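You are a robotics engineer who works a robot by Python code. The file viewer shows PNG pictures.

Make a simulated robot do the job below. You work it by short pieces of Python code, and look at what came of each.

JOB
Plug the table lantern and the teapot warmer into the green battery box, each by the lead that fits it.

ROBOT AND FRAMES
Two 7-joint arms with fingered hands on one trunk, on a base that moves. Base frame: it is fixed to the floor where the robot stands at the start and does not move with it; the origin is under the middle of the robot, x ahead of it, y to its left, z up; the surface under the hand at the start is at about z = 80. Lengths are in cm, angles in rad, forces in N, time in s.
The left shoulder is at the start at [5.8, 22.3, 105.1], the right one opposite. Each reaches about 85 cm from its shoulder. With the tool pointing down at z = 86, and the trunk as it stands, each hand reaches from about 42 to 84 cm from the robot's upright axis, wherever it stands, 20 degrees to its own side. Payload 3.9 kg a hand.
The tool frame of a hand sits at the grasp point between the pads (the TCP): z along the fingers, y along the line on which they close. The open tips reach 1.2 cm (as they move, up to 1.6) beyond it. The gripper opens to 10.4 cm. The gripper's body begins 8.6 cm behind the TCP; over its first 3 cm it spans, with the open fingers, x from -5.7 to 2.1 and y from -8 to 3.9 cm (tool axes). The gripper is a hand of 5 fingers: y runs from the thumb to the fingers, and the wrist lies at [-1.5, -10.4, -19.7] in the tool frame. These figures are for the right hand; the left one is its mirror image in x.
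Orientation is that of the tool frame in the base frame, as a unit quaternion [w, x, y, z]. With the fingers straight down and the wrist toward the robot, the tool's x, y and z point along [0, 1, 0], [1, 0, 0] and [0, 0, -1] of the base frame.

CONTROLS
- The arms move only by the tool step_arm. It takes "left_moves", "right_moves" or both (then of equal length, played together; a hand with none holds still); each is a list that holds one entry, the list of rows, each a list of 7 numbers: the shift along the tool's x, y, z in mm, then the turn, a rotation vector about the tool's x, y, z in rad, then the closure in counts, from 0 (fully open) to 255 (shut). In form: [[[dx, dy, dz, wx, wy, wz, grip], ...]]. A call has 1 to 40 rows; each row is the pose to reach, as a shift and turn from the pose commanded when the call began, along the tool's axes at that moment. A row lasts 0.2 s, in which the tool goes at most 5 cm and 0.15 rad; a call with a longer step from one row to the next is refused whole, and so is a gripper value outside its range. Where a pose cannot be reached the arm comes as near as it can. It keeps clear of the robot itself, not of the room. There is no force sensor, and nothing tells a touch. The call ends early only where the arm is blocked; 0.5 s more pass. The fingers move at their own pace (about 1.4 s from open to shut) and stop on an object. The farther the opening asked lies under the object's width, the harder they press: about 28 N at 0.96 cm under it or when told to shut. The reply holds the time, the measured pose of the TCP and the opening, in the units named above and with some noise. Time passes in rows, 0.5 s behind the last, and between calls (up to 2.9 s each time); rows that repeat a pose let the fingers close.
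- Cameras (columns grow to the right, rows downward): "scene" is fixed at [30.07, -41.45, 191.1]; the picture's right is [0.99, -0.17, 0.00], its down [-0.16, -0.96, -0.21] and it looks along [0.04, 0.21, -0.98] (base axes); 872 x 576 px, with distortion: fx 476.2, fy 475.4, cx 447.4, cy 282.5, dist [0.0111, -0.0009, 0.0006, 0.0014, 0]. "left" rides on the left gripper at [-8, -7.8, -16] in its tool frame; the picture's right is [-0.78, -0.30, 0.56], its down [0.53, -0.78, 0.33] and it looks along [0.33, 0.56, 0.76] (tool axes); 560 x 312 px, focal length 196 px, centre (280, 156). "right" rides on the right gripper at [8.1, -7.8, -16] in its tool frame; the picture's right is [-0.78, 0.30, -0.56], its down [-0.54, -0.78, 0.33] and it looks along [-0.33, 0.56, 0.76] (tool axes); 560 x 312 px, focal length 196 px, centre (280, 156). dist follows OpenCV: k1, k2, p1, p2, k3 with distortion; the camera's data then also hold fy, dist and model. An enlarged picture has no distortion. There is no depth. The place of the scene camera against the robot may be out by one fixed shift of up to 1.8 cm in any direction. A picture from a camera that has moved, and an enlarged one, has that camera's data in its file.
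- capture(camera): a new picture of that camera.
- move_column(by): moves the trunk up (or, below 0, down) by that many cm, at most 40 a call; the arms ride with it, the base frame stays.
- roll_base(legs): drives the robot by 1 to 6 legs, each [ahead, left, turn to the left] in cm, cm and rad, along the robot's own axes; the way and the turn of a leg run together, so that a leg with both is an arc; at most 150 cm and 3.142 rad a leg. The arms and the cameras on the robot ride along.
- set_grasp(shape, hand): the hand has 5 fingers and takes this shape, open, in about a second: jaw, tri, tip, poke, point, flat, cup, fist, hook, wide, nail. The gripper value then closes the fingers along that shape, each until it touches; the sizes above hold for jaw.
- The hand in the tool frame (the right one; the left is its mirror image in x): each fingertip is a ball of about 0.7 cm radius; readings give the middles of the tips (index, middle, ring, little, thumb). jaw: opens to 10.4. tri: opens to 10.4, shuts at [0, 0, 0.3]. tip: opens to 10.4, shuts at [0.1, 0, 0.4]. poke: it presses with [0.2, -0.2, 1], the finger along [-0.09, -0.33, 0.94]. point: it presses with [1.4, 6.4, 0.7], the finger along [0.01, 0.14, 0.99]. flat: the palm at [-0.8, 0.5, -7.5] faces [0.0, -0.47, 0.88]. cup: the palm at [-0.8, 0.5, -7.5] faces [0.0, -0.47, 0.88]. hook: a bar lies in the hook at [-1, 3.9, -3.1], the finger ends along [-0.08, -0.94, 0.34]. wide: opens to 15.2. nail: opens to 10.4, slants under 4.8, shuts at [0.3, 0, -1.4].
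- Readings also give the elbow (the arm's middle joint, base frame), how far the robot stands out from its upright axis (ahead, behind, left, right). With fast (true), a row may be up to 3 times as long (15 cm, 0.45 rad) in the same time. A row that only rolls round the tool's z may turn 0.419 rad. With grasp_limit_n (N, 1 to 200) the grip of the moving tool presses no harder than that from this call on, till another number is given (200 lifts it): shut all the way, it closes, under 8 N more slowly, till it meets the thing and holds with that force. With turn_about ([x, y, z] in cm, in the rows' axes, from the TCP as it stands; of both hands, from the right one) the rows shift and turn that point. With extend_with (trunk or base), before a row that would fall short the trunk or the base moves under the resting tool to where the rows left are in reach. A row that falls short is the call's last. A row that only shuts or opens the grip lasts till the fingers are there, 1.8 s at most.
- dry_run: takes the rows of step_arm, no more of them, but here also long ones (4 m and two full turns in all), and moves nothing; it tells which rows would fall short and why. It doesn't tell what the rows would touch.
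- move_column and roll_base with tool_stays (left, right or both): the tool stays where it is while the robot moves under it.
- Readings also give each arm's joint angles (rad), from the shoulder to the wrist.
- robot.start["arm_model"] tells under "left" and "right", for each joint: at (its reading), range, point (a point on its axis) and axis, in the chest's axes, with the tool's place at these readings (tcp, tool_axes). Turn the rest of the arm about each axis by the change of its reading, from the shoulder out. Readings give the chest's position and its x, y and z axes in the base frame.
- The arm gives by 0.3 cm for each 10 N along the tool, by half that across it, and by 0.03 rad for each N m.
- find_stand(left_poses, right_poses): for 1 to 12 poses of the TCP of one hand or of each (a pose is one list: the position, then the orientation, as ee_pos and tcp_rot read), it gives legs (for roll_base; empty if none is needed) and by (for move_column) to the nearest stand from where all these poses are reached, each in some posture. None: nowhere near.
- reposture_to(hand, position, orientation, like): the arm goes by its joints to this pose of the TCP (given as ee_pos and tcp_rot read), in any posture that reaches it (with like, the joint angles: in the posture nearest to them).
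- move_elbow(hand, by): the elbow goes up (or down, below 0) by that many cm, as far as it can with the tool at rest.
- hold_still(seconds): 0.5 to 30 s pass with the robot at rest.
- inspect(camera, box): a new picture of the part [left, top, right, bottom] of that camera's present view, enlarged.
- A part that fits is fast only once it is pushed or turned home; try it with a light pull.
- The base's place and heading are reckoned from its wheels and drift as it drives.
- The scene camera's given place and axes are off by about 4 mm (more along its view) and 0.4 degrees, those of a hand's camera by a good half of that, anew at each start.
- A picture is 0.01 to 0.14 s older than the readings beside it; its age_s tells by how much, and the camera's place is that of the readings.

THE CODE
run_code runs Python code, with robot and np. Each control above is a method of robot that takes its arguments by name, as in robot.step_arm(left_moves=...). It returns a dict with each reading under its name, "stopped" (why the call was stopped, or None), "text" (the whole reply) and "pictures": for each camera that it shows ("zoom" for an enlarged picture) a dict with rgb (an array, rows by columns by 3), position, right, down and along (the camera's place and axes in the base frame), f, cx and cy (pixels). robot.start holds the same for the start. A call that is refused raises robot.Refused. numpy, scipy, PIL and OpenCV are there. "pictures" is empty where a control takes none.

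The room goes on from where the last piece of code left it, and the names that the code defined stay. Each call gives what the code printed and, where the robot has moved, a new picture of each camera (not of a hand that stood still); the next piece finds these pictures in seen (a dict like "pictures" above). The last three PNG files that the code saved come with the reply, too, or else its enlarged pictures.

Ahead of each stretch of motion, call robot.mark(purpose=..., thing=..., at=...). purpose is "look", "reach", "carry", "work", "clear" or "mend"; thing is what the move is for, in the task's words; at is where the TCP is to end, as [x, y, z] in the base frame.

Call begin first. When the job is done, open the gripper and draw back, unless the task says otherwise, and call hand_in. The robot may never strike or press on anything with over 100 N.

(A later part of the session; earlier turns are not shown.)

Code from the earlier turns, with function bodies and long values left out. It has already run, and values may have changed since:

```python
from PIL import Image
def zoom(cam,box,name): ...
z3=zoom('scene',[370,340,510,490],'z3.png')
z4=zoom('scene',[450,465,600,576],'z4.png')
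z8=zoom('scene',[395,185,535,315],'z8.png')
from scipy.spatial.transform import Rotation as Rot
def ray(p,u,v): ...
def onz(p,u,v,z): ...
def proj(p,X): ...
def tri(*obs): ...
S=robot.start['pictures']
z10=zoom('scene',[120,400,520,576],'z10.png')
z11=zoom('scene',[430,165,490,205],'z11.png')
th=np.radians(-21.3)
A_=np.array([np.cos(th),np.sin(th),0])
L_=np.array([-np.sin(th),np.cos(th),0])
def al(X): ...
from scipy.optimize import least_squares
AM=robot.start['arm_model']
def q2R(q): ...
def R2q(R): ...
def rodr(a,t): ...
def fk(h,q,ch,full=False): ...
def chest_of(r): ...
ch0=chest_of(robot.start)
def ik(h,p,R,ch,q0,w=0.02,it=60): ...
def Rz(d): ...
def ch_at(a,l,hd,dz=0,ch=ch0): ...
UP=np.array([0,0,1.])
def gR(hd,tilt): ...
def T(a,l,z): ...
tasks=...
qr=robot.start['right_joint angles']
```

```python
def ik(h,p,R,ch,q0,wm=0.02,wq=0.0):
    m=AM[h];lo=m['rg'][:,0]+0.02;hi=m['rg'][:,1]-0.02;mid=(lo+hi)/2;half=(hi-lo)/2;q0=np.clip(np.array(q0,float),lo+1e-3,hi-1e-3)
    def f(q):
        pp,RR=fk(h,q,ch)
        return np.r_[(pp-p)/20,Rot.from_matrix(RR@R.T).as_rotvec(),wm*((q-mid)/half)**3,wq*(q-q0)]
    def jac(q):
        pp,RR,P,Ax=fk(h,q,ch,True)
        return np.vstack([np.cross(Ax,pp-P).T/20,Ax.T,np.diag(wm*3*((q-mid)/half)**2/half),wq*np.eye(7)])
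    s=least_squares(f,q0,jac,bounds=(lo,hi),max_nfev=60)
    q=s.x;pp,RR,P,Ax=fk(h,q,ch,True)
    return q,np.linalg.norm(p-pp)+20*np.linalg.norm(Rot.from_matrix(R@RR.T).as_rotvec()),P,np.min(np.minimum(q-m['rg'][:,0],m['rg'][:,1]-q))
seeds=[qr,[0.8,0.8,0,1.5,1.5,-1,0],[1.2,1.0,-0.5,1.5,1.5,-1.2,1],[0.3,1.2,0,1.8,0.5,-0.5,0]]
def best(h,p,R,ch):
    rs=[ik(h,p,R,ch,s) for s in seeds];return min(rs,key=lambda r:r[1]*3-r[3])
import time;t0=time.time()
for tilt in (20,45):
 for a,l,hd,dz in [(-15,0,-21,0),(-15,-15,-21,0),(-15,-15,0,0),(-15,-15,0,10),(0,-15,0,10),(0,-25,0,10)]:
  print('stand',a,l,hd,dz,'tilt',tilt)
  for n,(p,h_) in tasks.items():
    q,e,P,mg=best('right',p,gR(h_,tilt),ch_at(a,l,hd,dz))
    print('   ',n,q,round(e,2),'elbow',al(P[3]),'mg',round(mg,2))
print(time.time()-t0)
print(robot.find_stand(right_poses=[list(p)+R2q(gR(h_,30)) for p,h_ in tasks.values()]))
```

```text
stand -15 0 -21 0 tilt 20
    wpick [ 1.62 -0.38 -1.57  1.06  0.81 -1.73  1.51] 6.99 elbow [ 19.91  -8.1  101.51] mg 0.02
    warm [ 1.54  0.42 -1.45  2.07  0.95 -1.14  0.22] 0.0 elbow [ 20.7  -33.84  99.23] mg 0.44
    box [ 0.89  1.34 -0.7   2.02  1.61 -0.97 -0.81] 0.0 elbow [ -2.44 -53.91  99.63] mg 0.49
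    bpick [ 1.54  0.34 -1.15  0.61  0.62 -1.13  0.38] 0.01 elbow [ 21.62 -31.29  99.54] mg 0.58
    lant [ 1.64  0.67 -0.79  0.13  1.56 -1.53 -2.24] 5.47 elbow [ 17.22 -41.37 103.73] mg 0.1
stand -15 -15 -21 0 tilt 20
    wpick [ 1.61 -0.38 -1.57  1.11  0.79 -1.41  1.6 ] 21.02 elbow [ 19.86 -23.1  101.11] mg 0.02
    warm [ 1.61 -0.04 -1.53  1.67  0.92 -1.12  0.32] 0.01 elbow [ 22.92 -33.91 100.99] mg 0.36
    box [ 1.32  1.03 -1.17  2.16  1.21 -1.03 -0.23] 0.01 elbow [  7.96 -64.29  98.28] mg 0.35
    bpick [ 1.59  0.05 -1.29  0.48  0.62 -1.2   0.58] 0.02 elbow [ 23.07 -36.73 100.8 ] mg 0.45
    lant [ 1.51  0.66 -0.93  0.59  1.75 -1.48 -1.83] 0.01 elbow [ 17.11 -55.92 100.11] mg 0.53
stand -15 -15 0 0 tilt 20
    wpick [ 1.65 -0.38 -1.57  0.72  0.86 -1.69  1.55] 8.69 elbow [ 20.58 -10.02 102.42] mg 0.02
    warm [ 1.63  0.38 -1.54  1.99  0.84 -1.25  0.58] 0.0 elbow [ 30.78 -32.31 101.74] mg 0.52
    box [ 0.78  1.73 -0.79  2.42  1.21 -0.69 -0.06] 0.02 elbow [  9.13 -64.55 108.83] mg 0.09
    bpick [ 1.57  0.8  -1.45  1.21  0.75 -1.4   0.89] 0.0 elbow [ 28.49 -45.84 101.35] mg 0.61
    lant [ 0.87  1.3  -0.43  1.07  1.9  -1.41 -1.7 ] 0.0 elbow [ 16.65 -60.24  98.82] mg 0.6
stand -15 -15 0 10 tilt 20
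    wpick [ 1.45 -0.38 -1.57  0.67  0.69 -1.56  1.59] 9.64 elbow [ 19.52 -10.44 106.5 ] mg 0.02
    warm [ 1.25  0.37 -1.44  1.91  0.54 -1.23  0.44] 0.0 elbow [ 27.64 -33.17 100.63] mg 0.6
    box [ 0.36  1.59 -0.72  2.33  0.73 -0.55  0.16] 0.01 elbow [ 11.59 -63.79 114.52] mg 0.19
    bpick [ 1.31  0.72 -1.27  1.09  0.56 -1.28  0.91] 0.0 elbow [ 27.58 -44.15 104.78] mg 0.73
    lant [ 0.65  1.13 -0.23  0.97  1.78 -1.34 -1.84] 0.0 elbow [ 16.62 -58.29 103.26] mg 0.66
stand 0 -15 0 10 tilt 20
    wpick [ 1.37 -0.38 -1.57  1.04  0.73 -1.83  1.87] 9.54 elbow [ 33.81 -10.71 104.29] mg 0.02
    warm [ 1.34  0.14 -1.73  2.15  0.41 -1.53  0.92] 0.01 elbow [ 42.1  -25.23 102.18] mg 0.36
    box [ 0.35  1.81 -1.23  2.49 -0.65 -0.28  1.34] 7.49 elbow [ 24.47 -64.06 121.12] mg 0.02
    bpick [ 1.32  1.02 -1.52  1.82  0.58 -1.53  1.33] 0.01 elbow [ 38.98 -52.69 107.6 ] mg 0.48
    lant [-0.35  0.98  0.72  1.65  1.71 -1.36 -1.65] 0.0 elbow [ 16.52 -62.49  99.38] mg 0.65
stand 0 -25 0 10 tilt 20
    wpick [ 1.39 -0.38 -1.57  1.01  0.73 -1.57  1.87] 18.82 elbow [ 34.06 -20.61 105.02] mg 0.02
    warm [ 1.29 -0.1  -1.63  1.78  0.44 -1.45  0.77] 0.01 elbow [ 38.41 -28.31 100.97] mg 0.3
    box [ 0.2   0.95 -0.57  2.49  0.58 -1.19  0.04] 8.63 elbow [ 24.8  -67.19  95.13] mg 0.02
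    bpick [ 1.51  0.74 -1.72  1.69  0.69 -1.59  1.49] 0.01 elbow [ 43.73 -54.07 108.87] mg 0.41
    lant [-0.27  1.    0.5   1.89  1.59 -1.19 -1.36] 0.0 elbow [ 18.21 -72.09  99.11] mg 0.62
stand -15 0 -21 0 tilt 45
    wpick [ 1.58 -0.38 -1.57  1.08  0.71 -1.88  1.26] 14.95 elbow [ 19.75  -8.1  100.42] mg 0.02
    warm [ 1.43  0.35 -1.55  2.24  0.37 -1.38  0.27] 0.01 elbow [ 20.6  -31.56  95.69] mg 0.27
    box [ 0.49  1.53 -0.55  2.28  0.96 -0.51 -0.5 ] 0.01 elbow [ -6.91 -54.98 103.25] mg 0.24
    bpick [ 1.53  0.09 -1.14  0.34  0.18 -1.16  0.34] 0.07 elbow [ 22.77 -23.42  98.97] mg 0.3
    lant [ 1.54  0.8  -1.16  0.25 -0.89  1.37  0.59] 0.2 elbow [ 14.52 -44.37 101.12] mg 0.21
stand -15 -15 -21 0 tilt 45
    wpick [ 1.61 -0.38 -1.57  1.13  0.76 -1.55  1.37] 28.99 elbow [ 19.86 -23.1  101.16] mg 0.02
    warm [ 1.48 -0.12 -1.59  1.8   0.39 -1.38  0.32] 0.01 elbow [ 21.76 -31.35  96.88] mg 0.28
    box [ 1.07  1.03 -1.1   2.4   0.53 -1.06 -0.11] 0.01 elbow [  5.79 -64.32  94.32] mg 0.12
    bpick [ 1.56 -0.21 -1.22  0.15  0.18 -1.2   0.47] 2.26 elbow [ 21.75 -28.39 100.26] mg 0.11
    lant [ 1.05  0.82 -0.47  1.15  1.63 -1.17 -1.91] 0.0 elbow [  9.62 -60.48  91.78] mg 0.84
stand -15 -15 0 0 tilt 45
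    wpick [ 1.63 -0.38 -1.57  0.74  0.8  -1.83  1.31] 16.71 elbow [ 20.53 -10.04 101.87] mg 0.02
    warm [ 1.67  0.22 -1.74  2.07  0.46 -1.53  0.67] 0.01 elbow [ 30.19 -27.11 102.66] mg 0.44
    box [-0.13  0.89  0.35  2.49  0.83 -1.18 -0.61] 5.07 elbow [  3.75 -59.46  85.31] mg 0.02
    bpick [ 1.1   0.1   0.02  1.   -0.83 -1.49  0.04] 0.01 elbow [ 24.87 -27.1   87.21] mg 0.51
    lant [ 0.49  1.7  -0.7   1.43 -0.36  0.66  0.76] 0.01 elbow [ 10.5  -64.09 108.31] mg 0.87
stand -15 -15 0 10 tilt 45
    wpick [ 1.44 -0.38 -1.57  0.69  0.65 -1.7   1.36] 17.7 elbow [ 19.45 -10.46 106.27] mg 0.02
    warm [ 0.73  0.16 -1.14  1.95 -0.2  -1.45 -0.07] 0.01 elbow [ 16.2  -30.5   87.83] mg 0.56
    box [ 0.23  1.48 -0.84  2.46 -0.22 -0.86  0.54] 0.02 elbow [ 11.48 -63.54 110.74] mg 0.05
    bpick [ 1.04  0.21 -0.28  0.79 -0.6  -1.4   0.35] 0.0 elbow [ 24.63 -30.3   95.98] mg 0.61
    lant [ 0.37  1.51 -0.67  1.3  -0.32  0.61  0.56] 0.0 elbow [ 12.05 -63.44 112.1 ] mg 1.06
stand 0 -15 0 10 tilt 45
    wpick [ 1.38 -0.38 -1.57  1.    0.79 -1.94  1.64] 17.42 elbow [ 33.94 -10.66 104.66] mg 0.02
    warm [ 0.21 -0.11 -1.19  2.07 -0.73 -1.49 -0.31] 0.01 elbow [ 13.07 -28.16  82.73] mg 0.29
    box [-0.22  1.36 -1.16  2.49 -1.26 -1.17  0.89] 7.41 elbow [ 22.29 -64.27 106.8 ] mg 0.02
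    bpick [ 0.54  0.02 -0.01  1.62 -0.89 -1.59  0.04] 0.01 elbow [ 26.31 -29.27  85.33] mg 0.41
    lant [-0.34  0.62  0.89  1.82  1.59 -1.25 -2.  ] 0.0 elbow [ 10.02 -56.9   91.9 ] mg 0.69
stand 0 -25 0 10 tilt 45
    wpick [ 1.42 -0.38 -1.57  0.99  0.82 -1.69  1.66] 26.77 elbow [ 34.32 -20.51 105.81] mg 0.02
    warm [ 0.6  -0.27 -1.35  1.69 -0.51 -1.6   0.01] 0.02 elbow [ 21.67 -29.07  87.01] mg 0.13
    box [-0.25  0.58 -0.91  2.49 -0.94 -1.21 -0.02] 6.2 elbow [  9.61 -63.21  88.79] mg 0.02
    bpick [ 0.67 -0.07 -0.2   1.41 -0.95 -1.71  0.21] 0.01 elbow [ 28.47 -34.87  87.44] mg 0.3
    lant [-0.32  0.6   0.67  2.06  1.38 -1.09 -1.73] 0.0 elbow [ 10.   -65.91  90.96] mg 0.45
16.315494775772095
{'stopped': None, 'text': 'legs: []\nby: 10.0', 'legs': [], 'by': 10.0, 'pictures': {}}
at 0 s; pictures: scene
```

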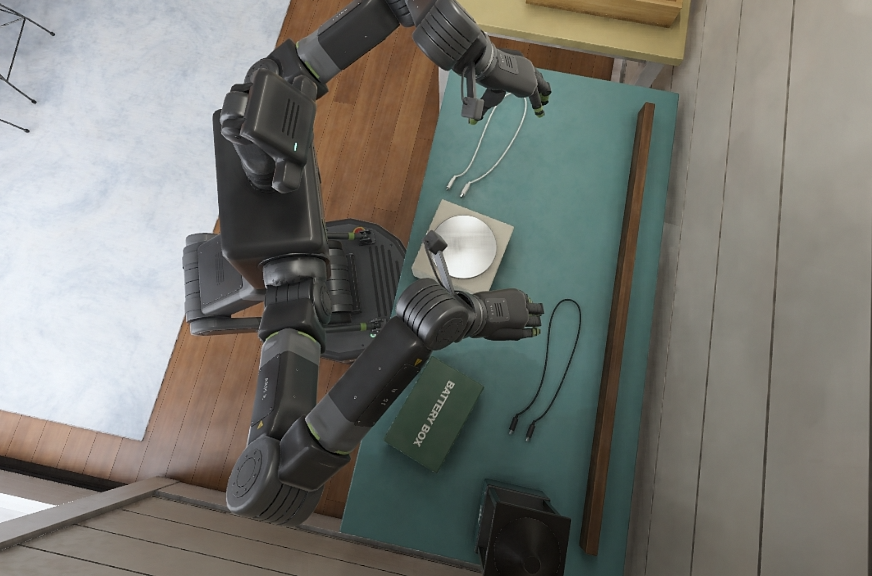

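```python
seeds=[[1.2,0.8,-1.0,1.5,0.5,-1.2,0.5],[0.5,1.5,-0.6,1.8,0.3,-0.3,0.2]]
t0=time.time()
def scan(names,stands):
  out=[]
  for a,l,hd,dz in stands:
    ms=[];el=[]
    for n in names:
        p,h_=tasks[n];q,e,P,mg=best('right',p,gR(h_,45),ch_at(a,l,hd,dz));ms.append(round(mg-e,2));el.append(al(P[3]).round().tolist())
    out.append((min(ms),(a,l,hd,dz),ms,el))
  out.sort(reverse=True)
  for o in out[:8]: print(o)
scan(['bpick','lant','box'],[(a,l,hd,dz) for a in(-22,-16,-10) for l in(-12,-4,4) for hd in(-10,0,10) for dz in(0,10)])
print(time.time()-t0)
```

```text
(np.float64(0.26), (-10, 4, 10, 10), [np.float64(0.65), np.float64(0.44), np.float64(0.26)], [[29.0, -34.0, 108.0], [23.0, -40.0, 112.0], [24.0, -37.0, 128.0]])
(np.float64(0.24), (-10, 4, -10, 10), [np.float64(0.68), np.float64(0.38), np.float64(0.24)], [[23.0, -26.0, 94.0], [17.0, -44.0, 107.0], [4.0, -48.0, 124.0]])
(np.float64(0.24), (-16, -4, -10, 10), [np.float64(0.41), np.float64(0.59), np.float64(0.24)], [[24.0, -26.0, 103.0], [12.0, -50.0, 106.0], [1.0, -57.0, 115.0]])
(np.float64(0.23), (-10, 4, 0, 10), [np.float64(0.62), np.float64(0.5), np.float64(0.23)], [[28.0, -34.0, 104.0], [18.0, -44.0, 109.0], [14.0, -43.0, 128.0]])
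(np.float64(0.2), (-22, -4, 0, 0), [np.float64(0.41), np.float64(0.37), np.float64(0.2)], [[23.0, -24.0, 97.0], [13.0, -47.0, 101.0], [-7.0, -48.0, 84.0]])
(np.float64(0.18), (-16, -4, 0, 10), [np.float64(0.69), np.float64(0.73), np.float64(0.18)], [[23.0, -27.0, 96.0], [13.0, -51.0, 109.0], [8.0, -53.0, 123.0]])
(np.float64(0.18), (-22, -12, 10, 10), [np.float64(0.43), np.float64(0.85), np.float64(0.18)], [[24.0, -28.0, 102.0], [13.0, -55.0, 112.0], [11.0, -56.0, 121.0]])
(np.float64(0.15), (-16, -4, 10, 10), [np.float64(0.62), np.float64(0.77), np.float64(0.15)], [[28.0, -34.0, 105.0], [18.0, -48.0, 115.0], [16.0, -47.0, 127.0]])
26.384448766708374
at 0 s; pictures: none, as the robot has not moved
```

```python
scan(['wpick','warm','box'],[(a,l,hd,dz) for a in(-18,-10) for l in(4,12,20) for hd in(0,10,20) for dz in(0,10)])
```

```text
(np.float64(0.04), (-18, 12, 0, 10), [np.float64(0.11), np.float64(0.04), np.float64(0.57)], [[23.0, 9.0, 109.0], [9.0, -32.0, 99.0], [5.0, -36.0, 126.0]])
(np.float64(0.03), (-18, 20, 0, 10), [np.float64(0.17), np.float64(0.03), np.float64(0.6)], [[26.0, 11.0, 113.0], [8.0, -29.0, 112.0], [6.0, -28.0, 126.0]])
(np.float64(0.03), (-18, 4, 10, 10), [np.float64(0.07), np.float64(0.03), np.float64(0.39)], [[22.0, 9.0, 107.0], [10.0, -32.0, 91.0], [14.0, -38.0, 129.0]])
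(np.float64(-0.87), (-18, 20, 10, 10), [np.float64(0.18), np.float64(-0.87), np.float64(0.61)], [[30.0, 12.0, 114.0], [16.0, -24.0, 120.0], [15.0, -22.0, 125.0]])
(np.float64(-0.97), (-10, 4, 0, 10), [np.float64(-0.01), np.float64(-0.97), np.float64(0.23)], [[25.0, 8.0, 107.0], [4.0, -27.0, 85.0], [14.0, -43.0, 128.0]])
(np.float64(-1.07), (-18, 4, 0, 0), [np.float64(-0.03), np.float64(-1.07), np.float64(0.25)], [[18.0, 8.0, 102.0], [22.0, -31.0, 95.0], [-7.0, -46.0, 116.0]])
(np.float64(-1.43), (-18, 20, 20, 10), [np.float64(0.16), np.float64(-1.43), np.float64(0.44)], [[33.0, 13.0, 115.0], [23.0, -16.0, 124.0], [23.0, -17.0, 121.0]])
(np.float64(-1.58), (-18, 4, 0, 10), [np.float64(-1.58), np.float64(0.14), np.float64(0.39)], [[16.0, 8.0, 105.0], [9.0, -31.0, 90.0], [4.0, -45.0, 125.0]])
at 0 s; pictures: none, as the robot has not moved
```

```python
robot.mark(purpose='reach',thing='black lead',at=[21,-28,111])
r=robot.roll_base(legs=[[-19,3,0]]);print(r['text'])
```

```text
clock: 2.3
left_ee_pos: [28.28, 5.95, 115.59]
left_tcp_rot: [-0.001, 0.707, 0.707, 0.0]
left_opening: 10.38
left_shape: jaw
left_fingertips: [[-0.57, 5.82, 0.27], [1.1, 5.86, 0.46], [2.8, 6.02, 0.03], [4.32, 5.68, -1.93], [-0.02, -5.85, 0.18]]
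left_joint angles: [2.128, 0.267, -1.047, 1.569, 1.297, -2.011, 1.175]
left_elbow: [15.01, 32.31, 117.94]
right_ee_pos: [20.25, -27.41, 111.36]
right_tcp_rot: [-0.001, 0.707, 0.707, 0.0]
right_opening: 10.38
right_shape: jaw
right_fingertips: [[0.59, 5.77, 0.3], [-1.19, 5.95, 0.35], [-2.77, 5.87, 0.01], [-4.31, 5.71, -1.96], [-0.05, -5.86, 0.18]]
right_joint angles: [0.255, 2.14, 0.524, 2.032, 1.962, -1.272, 0.702]
right_elbow: [-13.76, -46.44, 123.5]
trunk travel left (down, up): [-17.5, 21.6]
robot x, y, heading: [-20.08, 3.81, -0.001]
stands out: [55.8, 42.4, 36.5, 57.6]
chest position: [-17.91, 2.95, 105.69]
chest axes: [[0.9858, 0.0017, -0.168], [-0.0015, 1.0, 0.0014], [0.168, -0.0011, 0.9858]]
at 2 s; pictures: scene, right, left
```

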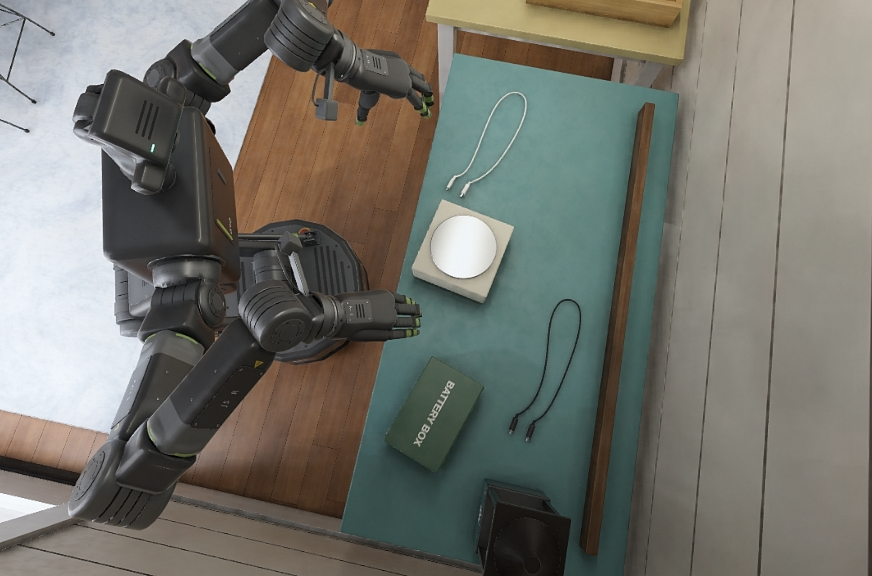

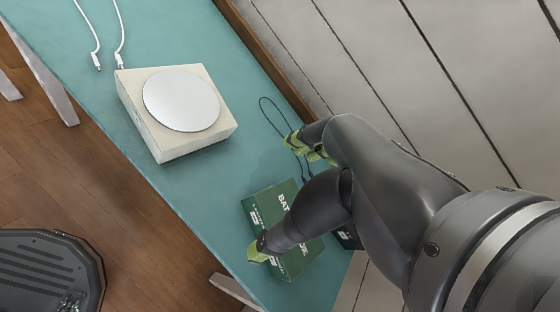

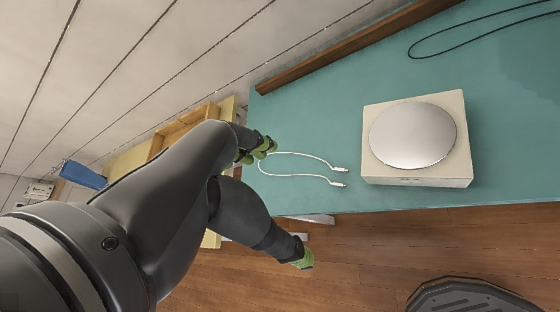

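```python
S1=dict(seen);R1=r
def zoom(cam,box,name,scale=1):
    p=robot.inspect(camera=cam,box=[float(b) for b in box])['pictures']['zoom']
    im=Image.fromarray(p['rgb'])
    if scale!=1: im=im.resize((im.width*scale,im.height*scale),Image.BICUBIC)
    im.save(name);return p
y1=zoom('right',[220,195,313,285],'y1.png',2)
y2=zoom('right',[300,210,393,262],'y2.png',2)
y3=zoom('left',[365,155,458,207],'y3.png',2)
```

```text
at 2 s; pictures: y1.png, y2.png, y3.png
```

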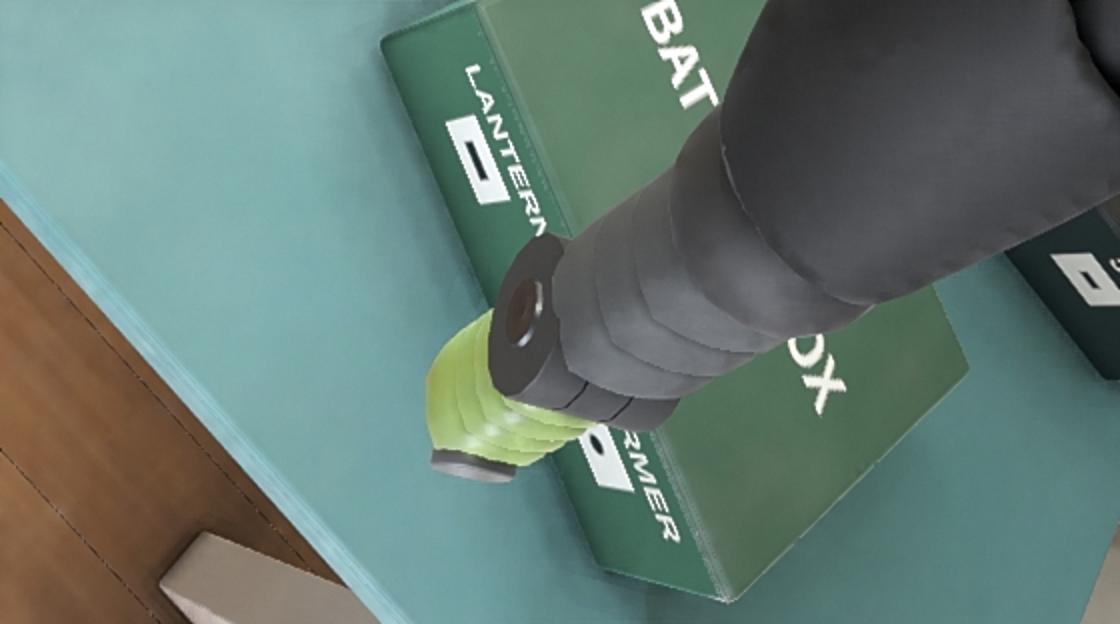

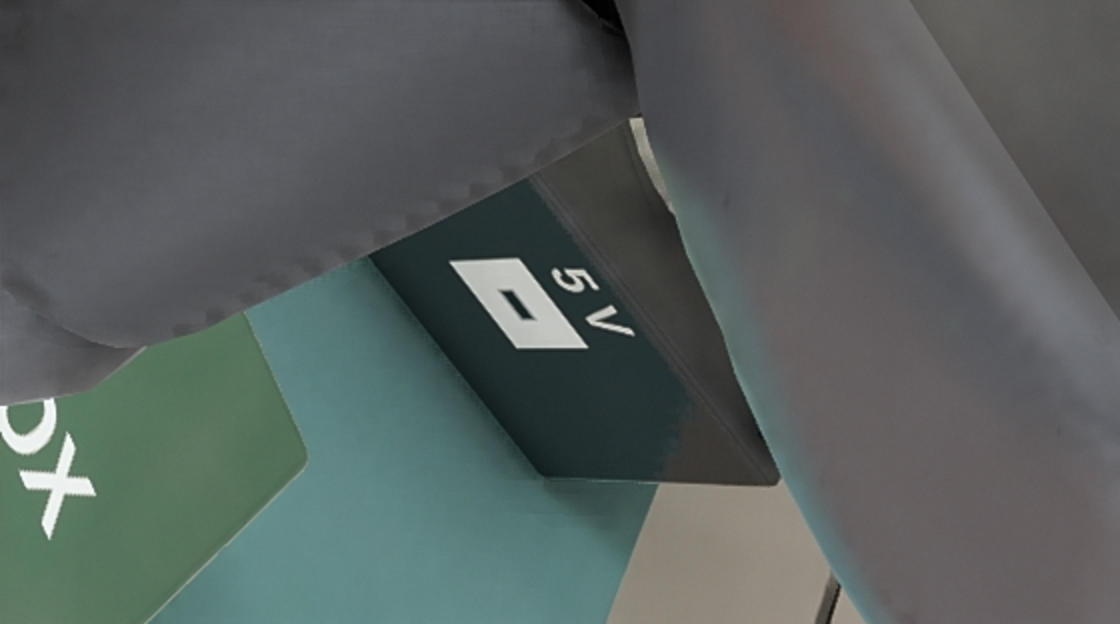

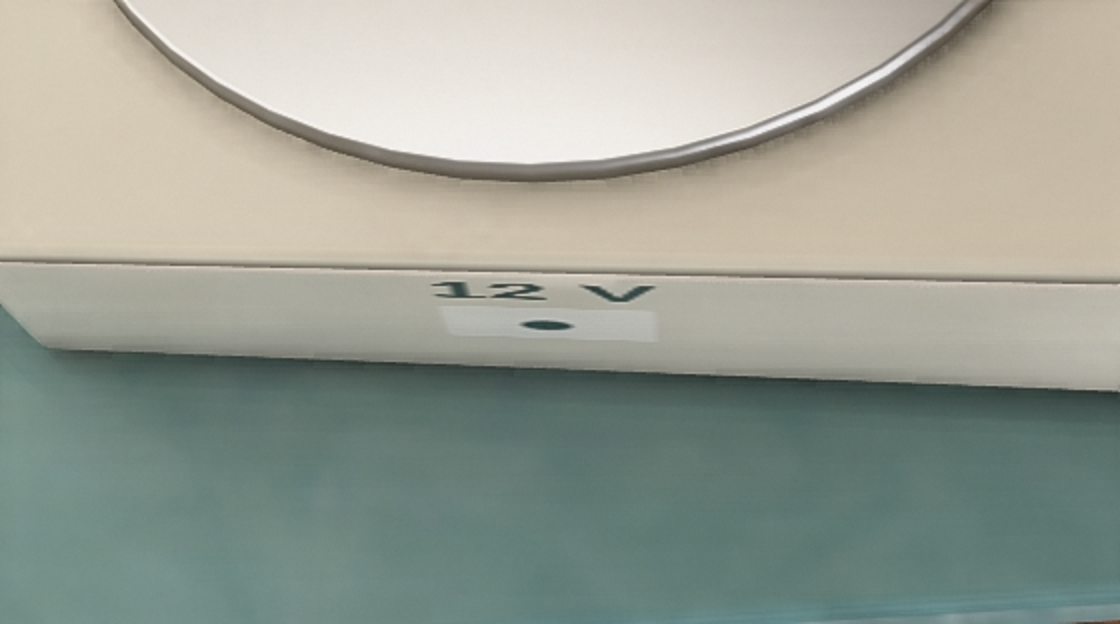

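```python
def onplane(p,u,v,X0,n):
    o,d=ray(p,u,v);return o+d*((X0-o)@n)/(d@n)
# box from y1 (saved at 2x)
c1=tri((z3,405,63),(y1,485/2,-2/2));c2=tri((z3,218,383),(y1,727/2,602/2));c3=tri((z3,425,512),(y1,969/2,368/2))
print(c1,c2,c3)
c=tri((z4,177,457),(y2,780/2,483/2));print('lant corner',c)
for zt in (79.5,80):
    b1=onz(y1,381/2,45/2,zt);b2=onz(y1,603/2,570/2,zt);d=(b2-b1)/np.linalg.norm(b2-b1);n=np.cross(UP,d)
    print('box bottom',b1,b2,np.linalg.norm(b2-b1),np.degrees(np.arctan2(n[1],n[0])))
    for nm,u,v in [('usbA',477,160),('round',598,443),('top r',727,602),('plate',446,122),('plate',473,114),('plate',509,201),('plate',481,206)]:
        X=onplane(y1,u/2,v/2,b1,n);print('  ',nm,X,(X-b1)@d,X[2]-zt)
    b1=onz(y2,368/2,255/2,zt);b2=onz(y2,545/2,478/2,zt);d=(b2-b1)/np.linalg.norm(b2-b1);n=np.cross(UP,d)
    print('lant bottom',b1,b2,np.degrees(np.arctan2(n[1],n[0])))
    for nm,u,v in [('usbC',517,304),('top r',780,483),('plate',449,261),('plate',518,258),('plate',589,349),('plate',516,348),('slot',500,290),('slot',513,290),('slot',535,319),('slot',521,319)]:
        X=onplane(y2,u/2,v/2,b1,n);print('  ',nm,X,(X-b2)@d,X[2]-zt)
    b1=onz(y3,47/2,348/2,zt);b2=onz(y3,1119/2,391/2,zt);d=(b2-b1)/np.linalg.norm(b2-b1);n=np.cross(UP,d)
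    print('warm bottom',b1,b2,np.degrees(np.arctan2(n[1],n[0])))
    for nm,u,v in [('sock',547,325),('top',547,271)]:
        X=onplane(y3,u/2,v/2,b1,n);print('  ',nm,X,(X-b1)@d,X[2]-zt)
def leadlen(pts): 
    P=np.array([onz(S1['scene'],u,v,80.2) for u,v in pts]);return np.linalg.norm(np.diff(P,axis=0),axis=1).sum()
print(leadlen([(456,176),(466,171),(480,143),(490,115),(503,97),(515,92),(525,98),(525,115),(512,142),(495,168),(470,183)]))
print(leadlen([(517,415),(533,402),(545,370),(548,330),(556,305),(568,299),(579,306),(580,330),(568,365),(553,403),(533,422)]))
```

```text
(array([ 28.09, -34.58,  88.62]), [0.34, 0.34]) (array([ 15.37, -49.83,  87.67]), [0.21, 0.21]) (array([ 25.32, -58.09,  87.77]), [0.24, 0.24])
lant corner (array([ 30.36, -73.89,  87.59]), [0.31, 0.31])
box bottom [ 28.43 -34.72  79.5 ] [ 15.59 -50.31  79.5 ] 20.20027002557241 -39.455471531712206
   usbA [ 25.32 -38.5   83.03] 4.901140138076023 3.5297775849065687
   round [ 18.77 -46.45  83.05] 15.201029351649892 3.552304887034495
   top r [ 15.62 -50.29  86.96] 20.163073574576355 7.456208628093492
   plate [ 26.3  -37.31  81.97] 3.3573559420171994 2.4662266026085007
   plate [ 26.32 -37.28  84.11] 3.3202109831450506 4.614075853367481
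   plate [ 24.31 -39.73  84.03] 6.492372944179881 4.532670990671946
   plate [ 24.28 -39.76  81.91] 6.528680251638112 2.413510659547029
lant bottom [ 33.9  -66.95  79.5 ] [ 30.85 -74.72  79.5 ] -21.45270597725097
   usbC [ 33.19 -68.75  83.19] -6.417326848350986 3.687226382750083
   top r [ 30.91 -74.57  86.96] -0.1686047266231623 7.459188423246857
   plate [ 33.77 -67.28  82.08] -7.996199840242604 2.5809873895577766
   plate [ 33.77 -67.29  84.36] -7.9866556794895835 4.858163873157054
   plate [ 32.6  -70.25  84.35] -4.800964555013238 4.84565834167779
   plate [ 32.63 -70.2   82.03] -4.86385029644927 2.5266674278098264
   slot [ 33.38 -68.28  83.  ] -6.9214136872692595 3.4952945555226904
   slot [ 33.37 -68.3   83.41] -6.905860607741337 3.911164624533228
   slot [ 33.   -69.25  83.39] -5.8790767229719485 3.88539426361244
   slot [ 33.   -69.24  82.94] -5.89016558013768 3.4362616004628137
warm bottom [35.66  0.84 79.5 ] [ 26.81 -13.32  79.5 ] -32.0116290888614
   sock [30.97 -6.66 83.06] 8.849311743609395 3.5605039550426483
   top [30.89 -6.8  86.93] 9.01035803386929 7.433381799226737
box bottom [ 28.27 -34.56  80.  ] [ 15.56 -49.99  80.  ] 19.989631130623792 -39.45547153171221
   usbA [ 25.18 -38.3   83.49] 4.850033358742586 3.4929707279211044
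   round [ 18.71 -46.17  83.52] 15.042520182185346 3.5152631259601037
   top r [ 15.59 -49.96  87.38] 19.952822546687138 7.378458798812005
   plate [ 26.15 -37.12  82.44] 3.3223470166572757 2.4405099539890216
   plate [ 26.18 -37.1   84.57] 3.2855893879089177 4.565962445094613
   plate [ 24.18 -39.52  84.49] 6.424673539131086 4.4854064339391755
   plate [ 24.16 -39.55  82.39] 6.460602251099652 2.3883437079354906
lant bottom [ 33.68 -66.46  80.  ] [ 30.66 -74.15  80.  ] -21.45270597725102
   usbC [ 32.98 -68.24  83.65] -6.350409988618434 3.6487777239101433
   top r [ 30.72 -73.99  87.38] -0.1668465960014414 7.38140752206597
   plate [ 33.55 -66.78  82.55] -7.912819237111807 2.554074069541514
   plate [ 33.55 -66.79  84.81] -7.903374598368716 4.807505230058439
   plate [ 32.39 -69.73  84.8 ] -4.750902359444804 4.795130100367288
   plate [ 32.42 -69.67  82.5 ] -4.813132358008707 2.5003205307523615
   slot [ 33.16 -67.77  83.46] -6.849240447568843 3.458847271314937
   slot [ 33.16 -67.79  83.87] -6.833849548223685 3.8703808432555036
   slot [ 32.78 -68.73  83.84] -5.817772481856496 3.8448792035121926
   slot [ 32.79 -68.72  83.4 ] -5.828745709646135 3.400429884086762
warm bottom [35.52  0.81 80.  ] [ 26.75 -13.21  80.  ] -32.01162908886141
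   sock [30.87 -6.62 83.53] 8.76436922351332 3.5263274916615472
   top [30.79 -6.76 87.36] 8.923869667255072 7.362030466924693
61.69252583720501
64.0184882904534
at 2 s; pictures: none, as the robot has not moved
```

```python
h1=zoom('scene',[300,35,445,131],'h1.png')
h2=zoom('scene',[300,270,445,366],'h2.png')
h3=zoom('left',[130,100,330,280],'h3.png',2)
```

```text
at 2 s; pictures: h1.png, h2.png, h3.png
```

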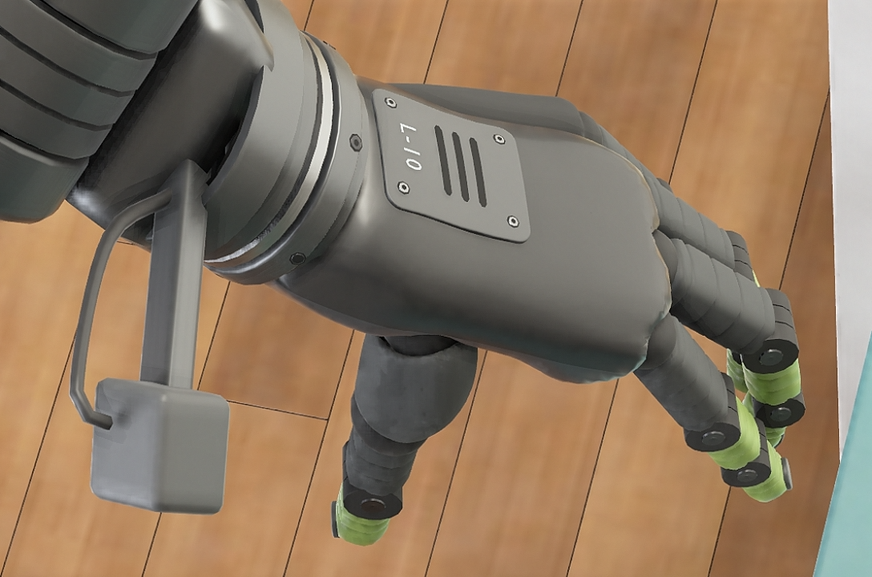

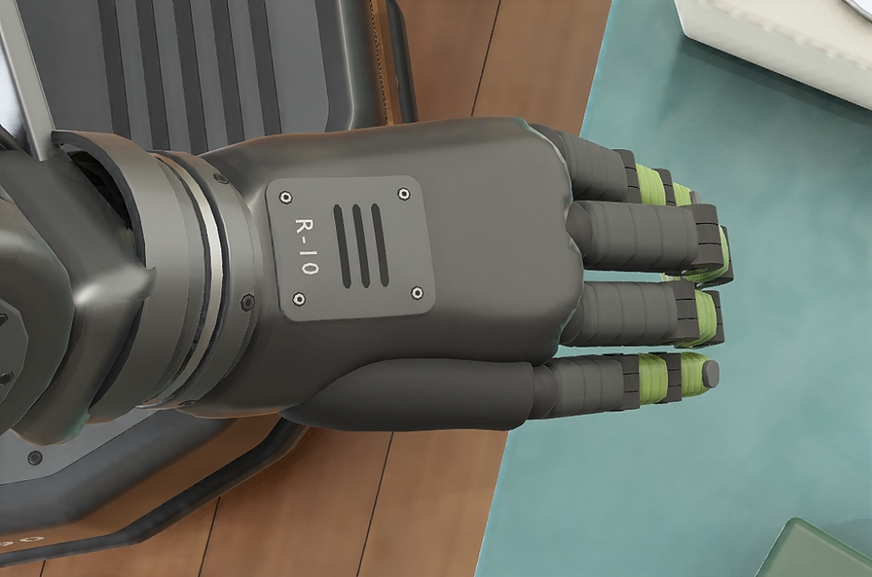

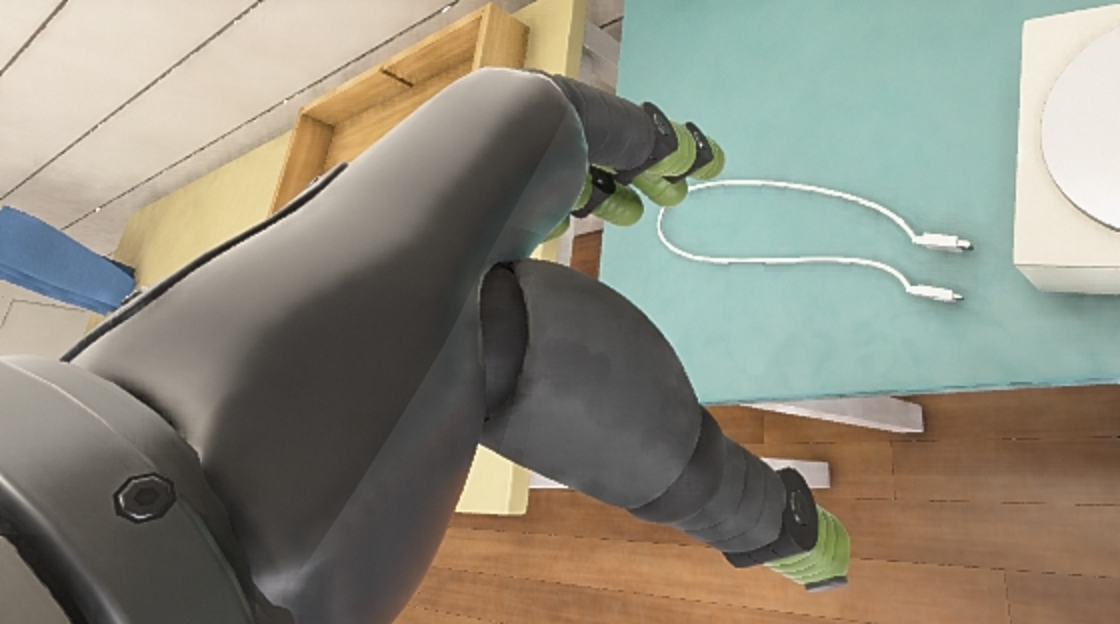

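```python
def gR(hd,tilt,roll=0,side=1):
    p=Rz(hd)@[1,0,0];y=Rz(hd+90*side)@[1,0,0];t=np.radians(tilt);z=-UP*np.cos(t)+p*np.sin(t)
    return rodr(p,-np.radians(roll))@np.column_stack([np.cross(y,z),y,z])
ql=R1['left_joint angles']
seedsL=[ql,[1.0,0.8,-0.5,1.5,1.0,-1.0,0.5],[0.5,0.6,0,1.8,0,-1,0],[1.0,0.8,-0.8,1.5,1.5,-1.3,2.5]]
def best(h,p,R,ch,seeds=seedsL):
    rs=[ik(h,p,R,ch,s) for s in seeds];return min(rs,key=lambda r:r[1]*3-r[3])
LT=dict(bpick=(T(61,-33,81),gR(-120,25)),boxR0=(T(30,-35,83.5),gR(-39.5,25,0)),boxR45=(T(30,-35,83.5),gR(-39.5,25,45)),warm0=(T(28,5.5,83.5),gR(-32,25,0)),warm45=(T(28,5.5,83.5),gR(-32,25,45)),
 wpick=(T(38,20,81),gR(-126,15)),boxA=(T(34,-25,83.5),gR(-39.5,25,85)))
t0=time.time()
for a,l,hd,dz in [(-20,-4,0,0),(-20,-15,-21,0),(-12,-15,-21,0),(-12,-22,-21,0),(-20,-22,-35,0),(-12,-10,-40,0),(-12,-22,-21,10)]:
  print('stand',a,l,hd,dz)
  for n,(p,R) in LT.items():
    q,e,P,mg=best('left',p,R,ch_at(a,l,hd,dz))
    print('   ',n,q,round(e,2),'elbow',al(P[3]),'mg',round(mg,2))
print(time.time()-t0)
```

```text
stand -20 -4 0 0
    bpick [ 1.47 -0.38 -1.57  0.78  0.81 -0.34  1.26] 30.18 elbow [ 8.73 16.02 97.32] mg 0.02
    boxR0 [ 1.43 -0.38 -1.57  1.47  0.57 -1.37  2.67] 27.09 elbow [ 8.39 15.89 96.07] mg 0.02
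    boxR45 [ 1.51 -0.38 -1.57  1.31  1.07 -0.99  2.88] 15.85 elbow [ 8.94 16.1  98.21] mg 0.02
    warm0 [ 1.86 -0.11 -1.82  1.67  1.09 -1.8   2.92] 0.02 elbow [  8.91  25.33 108.54] mg 0.08
    warm45 [ 1.5   0.29 -1.35  1.77  1.16 -1.47  2.73] 0.01 elbow [ 3.16 37.11 97.87] mg 0.27
    wpick [ 1.42  0.37 -1.19  1.22  1.34 -1.04  0.2 ] 0.0 elbow [ 1.16 38.99 96.12] mg 0.77
    boxA [ 1.49 -0.38 -1.56  0.87  1.88 -0.79  2.32] 0.72 elbow [ 8.87 16.07 97.88] mg 0.02
stand -20 -15 -21 0
    bpick [ 1.57 -0.37 -1.37  0.13  1.37 -0.49  0.51] 11.14 elbow [ 14.86  -6.2  100.48] mg 0.03
    boxR0 [ 1.62 -0.38 -1.57  1.19  0.83 -1.93  2.81] 4.85 elbow [ 14.81  -6.6  101.5 ] mg 0.02
    boxR45 [ 1.45 -0.12 -1.29  1.4   0.95 -1.58  2.94] 0.02 elbow [16.4   1.55 96.31] mg 0.06
    warm0 [ 0.54 -0.25 -0.23  2.16 -0.92 -1.97  1.15] 0.02 elbow [-1.33 -1.16 76.3 ] mg 0.04
    warm45 [ 1.31  1.09 -1.12  2.12  1.25 -1.41  2.64] 0.02 elbow [ 0.75 35.57 98.82] mg 0.36
    wpick [ 1.15  1.07 -0.88  1.46  1.51 -1.04  0.06] 0.0 elbow [ 0.08 35.33 96.55] mg 0.97
    boxA [ 1.05  0.28 -0.87  1.56  1.27 -1.19  2.56] 0.01 elbow [10.77 14.98 85.84] mg 0.44
stand -12 -15 -21 0
    bpick [ 1.6  -0.38 -1.49  0.18  1.5  -0.64  0.52] 3.16 elbow [ 22.76  -6.59 101.05] mg 0.02
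    boxR0 [ 1.67 -0.38 -1.61  1.39  1.01 -1.99  2.98] 5.49 elbow [ 22.94  -6.6  102.81] mg 0.02
    boxR45 [ 1.17 -0.2  -1.13  1.67  0.67 -1.89  2.98] 0.03 elbow [20.63 -0.73 88.76] mg 0.02
    warm0 [ 0.34 -0.32 -0.32  2.43 -1.08 -1.99  1.03] 0.03 elbow [ 0.64 -3.43 74.92] mg 0.02
    warm45 [ 1.16  1.24 -1.01  2.4   1.24 -1.42  2.77] 0.03 elbow [ 3.9  37.81 99.25] mg 0.11
    wpick [ 0.87  1.3  -0.71  1.79  1.53 -0.96  0.17] 0.0 elbow [ 0.82 38.52 98.29] mg 0.72
    boxA [ 0.8   0.23 -0.71  1.89  1.04 -1.39  2.69] 0.01 elbow [13.42 13.69 79.93] mg 0.32
stand -12 -22 -21 0
    bpick [ 1.58 -0.25 -1.23  0.25  1.34 -0.76  0.4 ] 0.25 elbow [ 24.33  -9.46 100.74] mg 0.15
    boxR0 [ 1.8  -0.35 -1.73  1.41  1.21 -1.99  2.98] 4.12 elbow [ 23.42 -12.64 106.48] mg 0.02
    boxR45 [ 1.15 -0.   -1.09  1.89  0.74 -1.93  2.98] 0.03 elbow [20.98 -1.41 87.51] mg 0.02
    warm0 [ 0.39 -0.23 -0.06  2.49 -0.88 -1.97  0.9 ] 0.11 elbow [ 2.25 -7.21 74.39] mg 0.02
    warm45 [ 0.97  1.48 -0.85  2.33  1.36 -1.25  2.51] 0.02 elbow [ -2.7   32.8  102.86] mg 0.18
    wpick [ 0.66  1.29 -0.42  1.61  1.64 -1.05 -0.09] 0.0 elbow [-0.54 31.54 97.11] mg 0.9
    boxA [ 0.81  0.47 -0.69  1.96  1.24 -1.31  2.64] 0.01 elbow [12.18 14.17 82.08] mg 0.36
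stand -20 -22 -35 0
    bpick [ 1.59 -0.02 -1.09  0.14  1.33 -0.72  0.27] 2.2 elbow [ 21.52 -11.73 101.18] mg 0.11
    boxR0 [ 1.77 -0.02 -1.73  1.46  1.15 -1.99  2.98] 2.65 elbow [ 21.63 -12.09 105.81] mg 0.02
    boxR45 [ 1.22  0.31 -1.02  1.86  0.86 -1.82  2.98] 0.02 elbow [19.8  -0.03 90.29] mg 0.02
    warm0 [ 0.51 -0.18  0.3   2.41 -0.83 -1.89  0.85] 0.02 elbow [ 1.61 -9.77 75.25] mg 0.1
    warm45 [-0.32  1.28  0.59  2.21  1.31 -1.45  2.37] 0.01 elbow [-4.42 29.72 96.8 ] mg 0.3
    wpick [ 0.11  1.29  0.23  1.45  1.64 -1.11 -0.18] 0.0 elbow [-0.56 28.71 96.3 ] mg 0.89
    boxA [ 0.78  0.73 -0.57  1.86  1.38 -1.2   2.58] 0.01 elbow [10.96 14.98 85.47] mg 0.42
stand -12 -10 -40 0
    bpick [ 1.52  0.08 -1.23  0.66  1.   -0.84  0.93] 0.01 elbow [31.01 -0.1  98.53] mg 0.49
    boxR0 [ 1.81 -0.38 -1.8   1.07  1.33 -1.99  2.98] 4.7 elbow [ 23.83 -13.41 106.86] mg 0.02
    boxR45 [ 1.03 -0.05 -0.92  1.78  0.49 -1.99  2.98] 1.79 elbow [23.53 -1.9  84.83] mg 0.02
    warm0 [ 0.3  -0.38 -0.2   2.49 -1.37 -1.99  1.05] 3.0 elbow [ 1.92 -4.45 75.33] mg 0.02
    warm45 [-0.18  1.39  0.36  2.49  1.35 -1.47  2.82] 4.48 elbow [10.61 40.01 99.5 ] mg 0.02
    wpick [ 1.1   1.89 -1.28  2.07  1.67 -0.51  0.31] 0.0 elbow [  4.2   41.47 110.63] mg 0.44
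    boxA [ 0.54  0.23 -0.36  2.1   0.83 -1.55  2.74] 0.02 elbow [15.15 11.39 75.88] mg 0.27
stand -12 -22 -21 10
    bpick [ 1.42 -0.29 -1.21  0.15  1.34 -0.56  0.28] 2.19 elbow [ 22.88 -10.74 106.12] mg 0.11
    boxR0 [ 1.44 -0.33 -1.75  1.36  0.84 -1.99  2.98] 3.15 elbow [ 22.27 -11.94 105.69] mg 0.02
    boxR45 [ 0.77 -0.03 -1.01  1.82  0.35 -1.83  2.7 ] 0.02 elbow [12.78 -2.42 88.78] mg 0.18
    warm0 [ 0.08 -0.04 -0.12  2.37 -0.67 -1.74  1.32] 0.02 elbow [-7.44 -1.17 82.28] mg 0.14
    warm45 [ 0.16  1.13 -0.21  2.24  1.   -1.33  2.37] 0.01 elbow [ -5.07  29.82 100.8 ] mg 0.27
    wpick [ 0.45  1.1  -0.3   1.51  1.51 -0.97 -0.22] 0.0 elbow [ -0.72  29.29 100.89] mg 1.01
    boxA [ 0.58  0.4  -0.64  1.81  1.13 -1.23  2.38] 0.01 elbow [ 7.09 11.91 87.63] mg 0.62
13.557238340377808
at 2 s; pictures: none, as the robot has not moved
```

```python
rng=np.random.default_rng(0)
def allsol(h,p,R,ch,n=8):
    m=AM[h];out=[]
    for k in range(n):
        s=np.r_[rng.uniform(0,1.5),rng.uniform(0.2,1.5),rng.uniform(-1.3,0.3),1.5,rng.uniform(-2,2),rng.uniform(-1.5,1.5),rng.uniform(-2.8,2.8)]
        out.append(ik(h,p,R,ch,s))
    out.sort(key=lambda r:r[1]*3-r[3]);return out
RT=dict(bpick0=(T(61,-33,81),gR(-120,0,0,-1)),bpick25=(T(61,-33,81),gR(-120,25,0,-1)),box=(T(30,-35,83.5),gR(-39.5,25,0,-1)),warm=(T(28,5.5,83.5),gR(-32,25,0,-1)),
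 wpick0=(T(34,21,81),gR(-126,0,0,-1)),wpick20=(T(34,21,81),gR(-126,20,0,-1)),boxA=(T(34,-25,83.5),gR(-39.5,20,-85,-1)),lantC=(T(52,-51.4,83.5),gR(-21.4,20,-85,-1)))
t0=time.time()
for a,l,hd,dz in [(-20,-4,0,0),(-20,-4,0,12),(-10,-4,0,12),(-10,-15,20,12),(-15,-5,25,15)]:
  print('stand',a,l,hd,dz)
  for n,(p,R) in RT.items():
    q,e,P,mg=allsol('right',p,R,ch_at(a,l,hd,dz))[0]
    print('   ',n,q,round(e,2),'elbow',al(P[3]),'mg',round(mg,2))
print(time.time()-t0)
```

```text
stand -20 -4 0 0
    bpick0 [ 1.68  0.56 -1.16  0.13 -1.94  1.81  0.06] 15.42 elbow [ 25.7  -27.08 104.19] mg 0.09
    bpick25 [ 1.68  0.45 -1.55  0.13 -1.89  1.81  0.21] 16.22 elbow [ 25.93 -23.31 103.25] mg 0.09
    box [-0.41  2.2   0.14  2.24 -1.79  1.54  0.25] 0.01 elbow [ 14.13 -42.95 120.32] mg 0.28
    warm [ 2.09 -0.03 -2.16  1.5  -1.28  1.79  0.46] 0.01 elbow [ 21.2   -9.1  115.15] mg 0.22
    wpick0 [ 1.67 -0.25 -1.47  0.14 -1.14  1.76  1.07] 3.57 elbow [ 18.56  -2.16 103.11] mg 0.11
    wpick20 [ 1.68 -0.3  -1.55  0.13 -1.18  1.85  1.24] 9.25 elbow [ 17.43  -0.83 103.27] mg 0.1
    boxA [ 0.7   1.89 -1.12  2.16 -0.9   0.16 -0.87] 0.01 elbow [  1.24 -53.67 112.92] mg 0.36
    lantC [ 1.35  1.14 -0.93  0.13 -1.08  1.57 -1.87] 5.37 elbow [ 17.17 -44.77 100.53] mg 0.1
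stand -20 -4 0 12
    bpick0 [ 1.48  0.44  1.08  0.13  2.19  1.62 -0.06] 16.66 elbow [ 25.09 -26.96 110.67] mg 0.1
    bpick25 [ 1.48  0.44 -1.27  0.13 -2.08  1.63  0.25] 17.77 elbow [ 25.19 -23.56 109.92] mg 0.09
    box [ 0.33 -0.13  0.47  2.1  -0.94 -1.76  1.54] 0.01 elbow [ -1.46 -16.98  85.21] mg 0.25
    warm [ 1.76 -0.04 -2.15  1.37 -1.53  1.76  0.52] 0.01 elbow [ 22.53  -8.21 116.57] mg 0.24
    wpick0 [ 1.47 -0.25 -1.3   0.14 -1.41  1.58  0.97] 5.24 elbow [ 17.8   -2.61 109.24] mg 0.1
    wpick20 [ 1.49 -0.3  -1.53  0.13 -1.31  1.66  1.16] 10.83 elbow [ 16.79  -1.29 109.7 ] mg 0.1
    boxA [-0.36  0.76  0.4   1.96 -1.8   0.88 -0.73] 0.0 elbow [ -7.82 -48.17  96.19] mg 0.56
    lantC [ 1.    1.03 -0.13  0.13 -1.61  1.41 -1.97] 7.87 elbow [ 16.41 -43.74 107.04] mg 0.1
stand -10 -4 0 12
    bpick0 [ 1.48  0.57 -1.49  0.13 -1.51  1.79  0.06] 7.52 elbow [ 34.82 -27.66 109.84] mg 0.1
    bpick25 [ 1.46  0.45 -1.5   0.13 -1.82  1.82  0.29] 8.6 elbow [ 34.94 -23.72 108.91] mg 0.1
    box [ 0.01 -0.17  0.38  2.4  -0.87 -1.83  1.59] 0.02 elbow [ -1.55 -19.64  84.73] mg 0.11
    warm [ 1.77 -0.13 -2.13  1.6  -1.42  1.76  0.82] 0.01 elbow [ 31.15  -5.71 116.95] mg 0.25
    wpick0 [ 1.45 -0.14 -1.6   0.58 -1.11  1.51  1.27] 0.03 elbow [ 29.57  -5.64 107.91] mg 0.26
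    wpick20 [ 1.45 -0.38 -1.55  0.16 -1.26  1.74  1.29] 4.39 elbow [ 24.52   0.57 108.52] mg 0.02
    boxA [ 0.12  1.77 -1.13  2.2  -1.37 -0.4  -0.67] 0.01 elbow [ 15.93 -52.7  121.85] mg 0.31
    lantC [ 0.82  1.13 -0.57  0.15 -0.99  1.58 -2.1 ] 1.56 elbow [ 23.47 -46.19 106.1 ] mg 0.11
stand -10 -15 20 12
    bpick0 [ 1.38  0.84 -1.51  0.15 -1.31  1.9   0.15] 1.8 elbow [ 40.5  -31.02 108.98] mg 0.11
    bpick25 [ 1.4   0.7  -1.65  0.14 -1.5   1.93  0.4 ] 3.49 elbow [ 40.35 -26.7  108.09] mg 0.08
    box [-0.1  -0.28  0.4   2.49 -1.02 -1.95  1.8 ] 0.83 elbow [ -1.69 -26.37  86.01] mg 0.02
    warm [ 1.76 -0.   -2.14  1.44 -1.3   1.75  0.86] 0.01 elbow [ 32.32  -5.31 116.69] mg 0.25
    wpick0 [ 1.45  0.04 -1.52  0.51 -1.1   1.45  1.34] 0.03 elbow [ 32.09  -6.94 107.94] mg 0.44
    wpick20 [ 1.47 -0.17 -1.48  0.14 -1.22  1.67  1.38] 5.07 elbow [ 26.98  -2.19 108.66] mg 0.1
    boxA [-0.03  1.75 -1.3   2.39 -1.09 -0.9  -0.9 ] 0.02 elbow [ 31.28 -51.86 120.7 ] mg 0.12
    lantC [-0.24  1.66 -1.24  0.98 -2.29 -1.29  0.55] 0.01 elbow [ 31.22 -52.19 117.75] mg 0.58
stand -15 -5 25 15
    bpick0 [ 1.18  1.05 -1.08  0.13 -1.63  1.75 -0.04] 7.77 elbow [ 35.6  -24.2  111.38] mg 0.1
    bpick25 [ 1.23  0.93 -1.23  0.13 -1.85  1.75  0.21] 8.22 elbow [ 36.   -20.38 110.32] mg 0.1
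    box [-0.31  1.89 -0.8   2.36  0.79 -1.28 -2.26] 0.01 elbow [ 31.43 -34.37 127.42] mg 0.15
    warm [ 1.72  0.42 -2.2   1.81 -1.51  1.68  0.96] 0.01 elbow [ 34.56  -2.57 118.45] mg 0.33
    wpick0 [ 1.38  0.55 -1.54  1.01 -1.09  1.35  1.38] 0.0 elbow [ 34.72  -7.42 109.81] mg 0.66
    wpick20 [ 1.44 -0.12  1.86  0.28  1.66  1.84  1.01] 0.08 elbow [ 24.87   7.4  109.76] mg 0.17
    boxA [-0.14  1.78 -1.48  2.03 -1.47 -1.07 -0.34] 0.0 elbow [ 29.49 -37.78 124.53] mg 0.49
    lantC [-0.33  1.12  1.1   0.13 -1.45  1.54 -2.15] 5.9 elbow [ 23.14 -41.22 108.47] mg 0.1
26.487128019332886
at 2 s; pictures: none, as the robot has not moved
```

```python
w1=zoom('right',[85,45,135,75],'w1.png',2)
w2=zoom('left',[315,160,365,192],'w2.png',2)
w3=zoom('right',[240,205,276,225],'w3.png',2)
```

```text
at 2 s; pictures: w1.png, w2.png, w3.png
```

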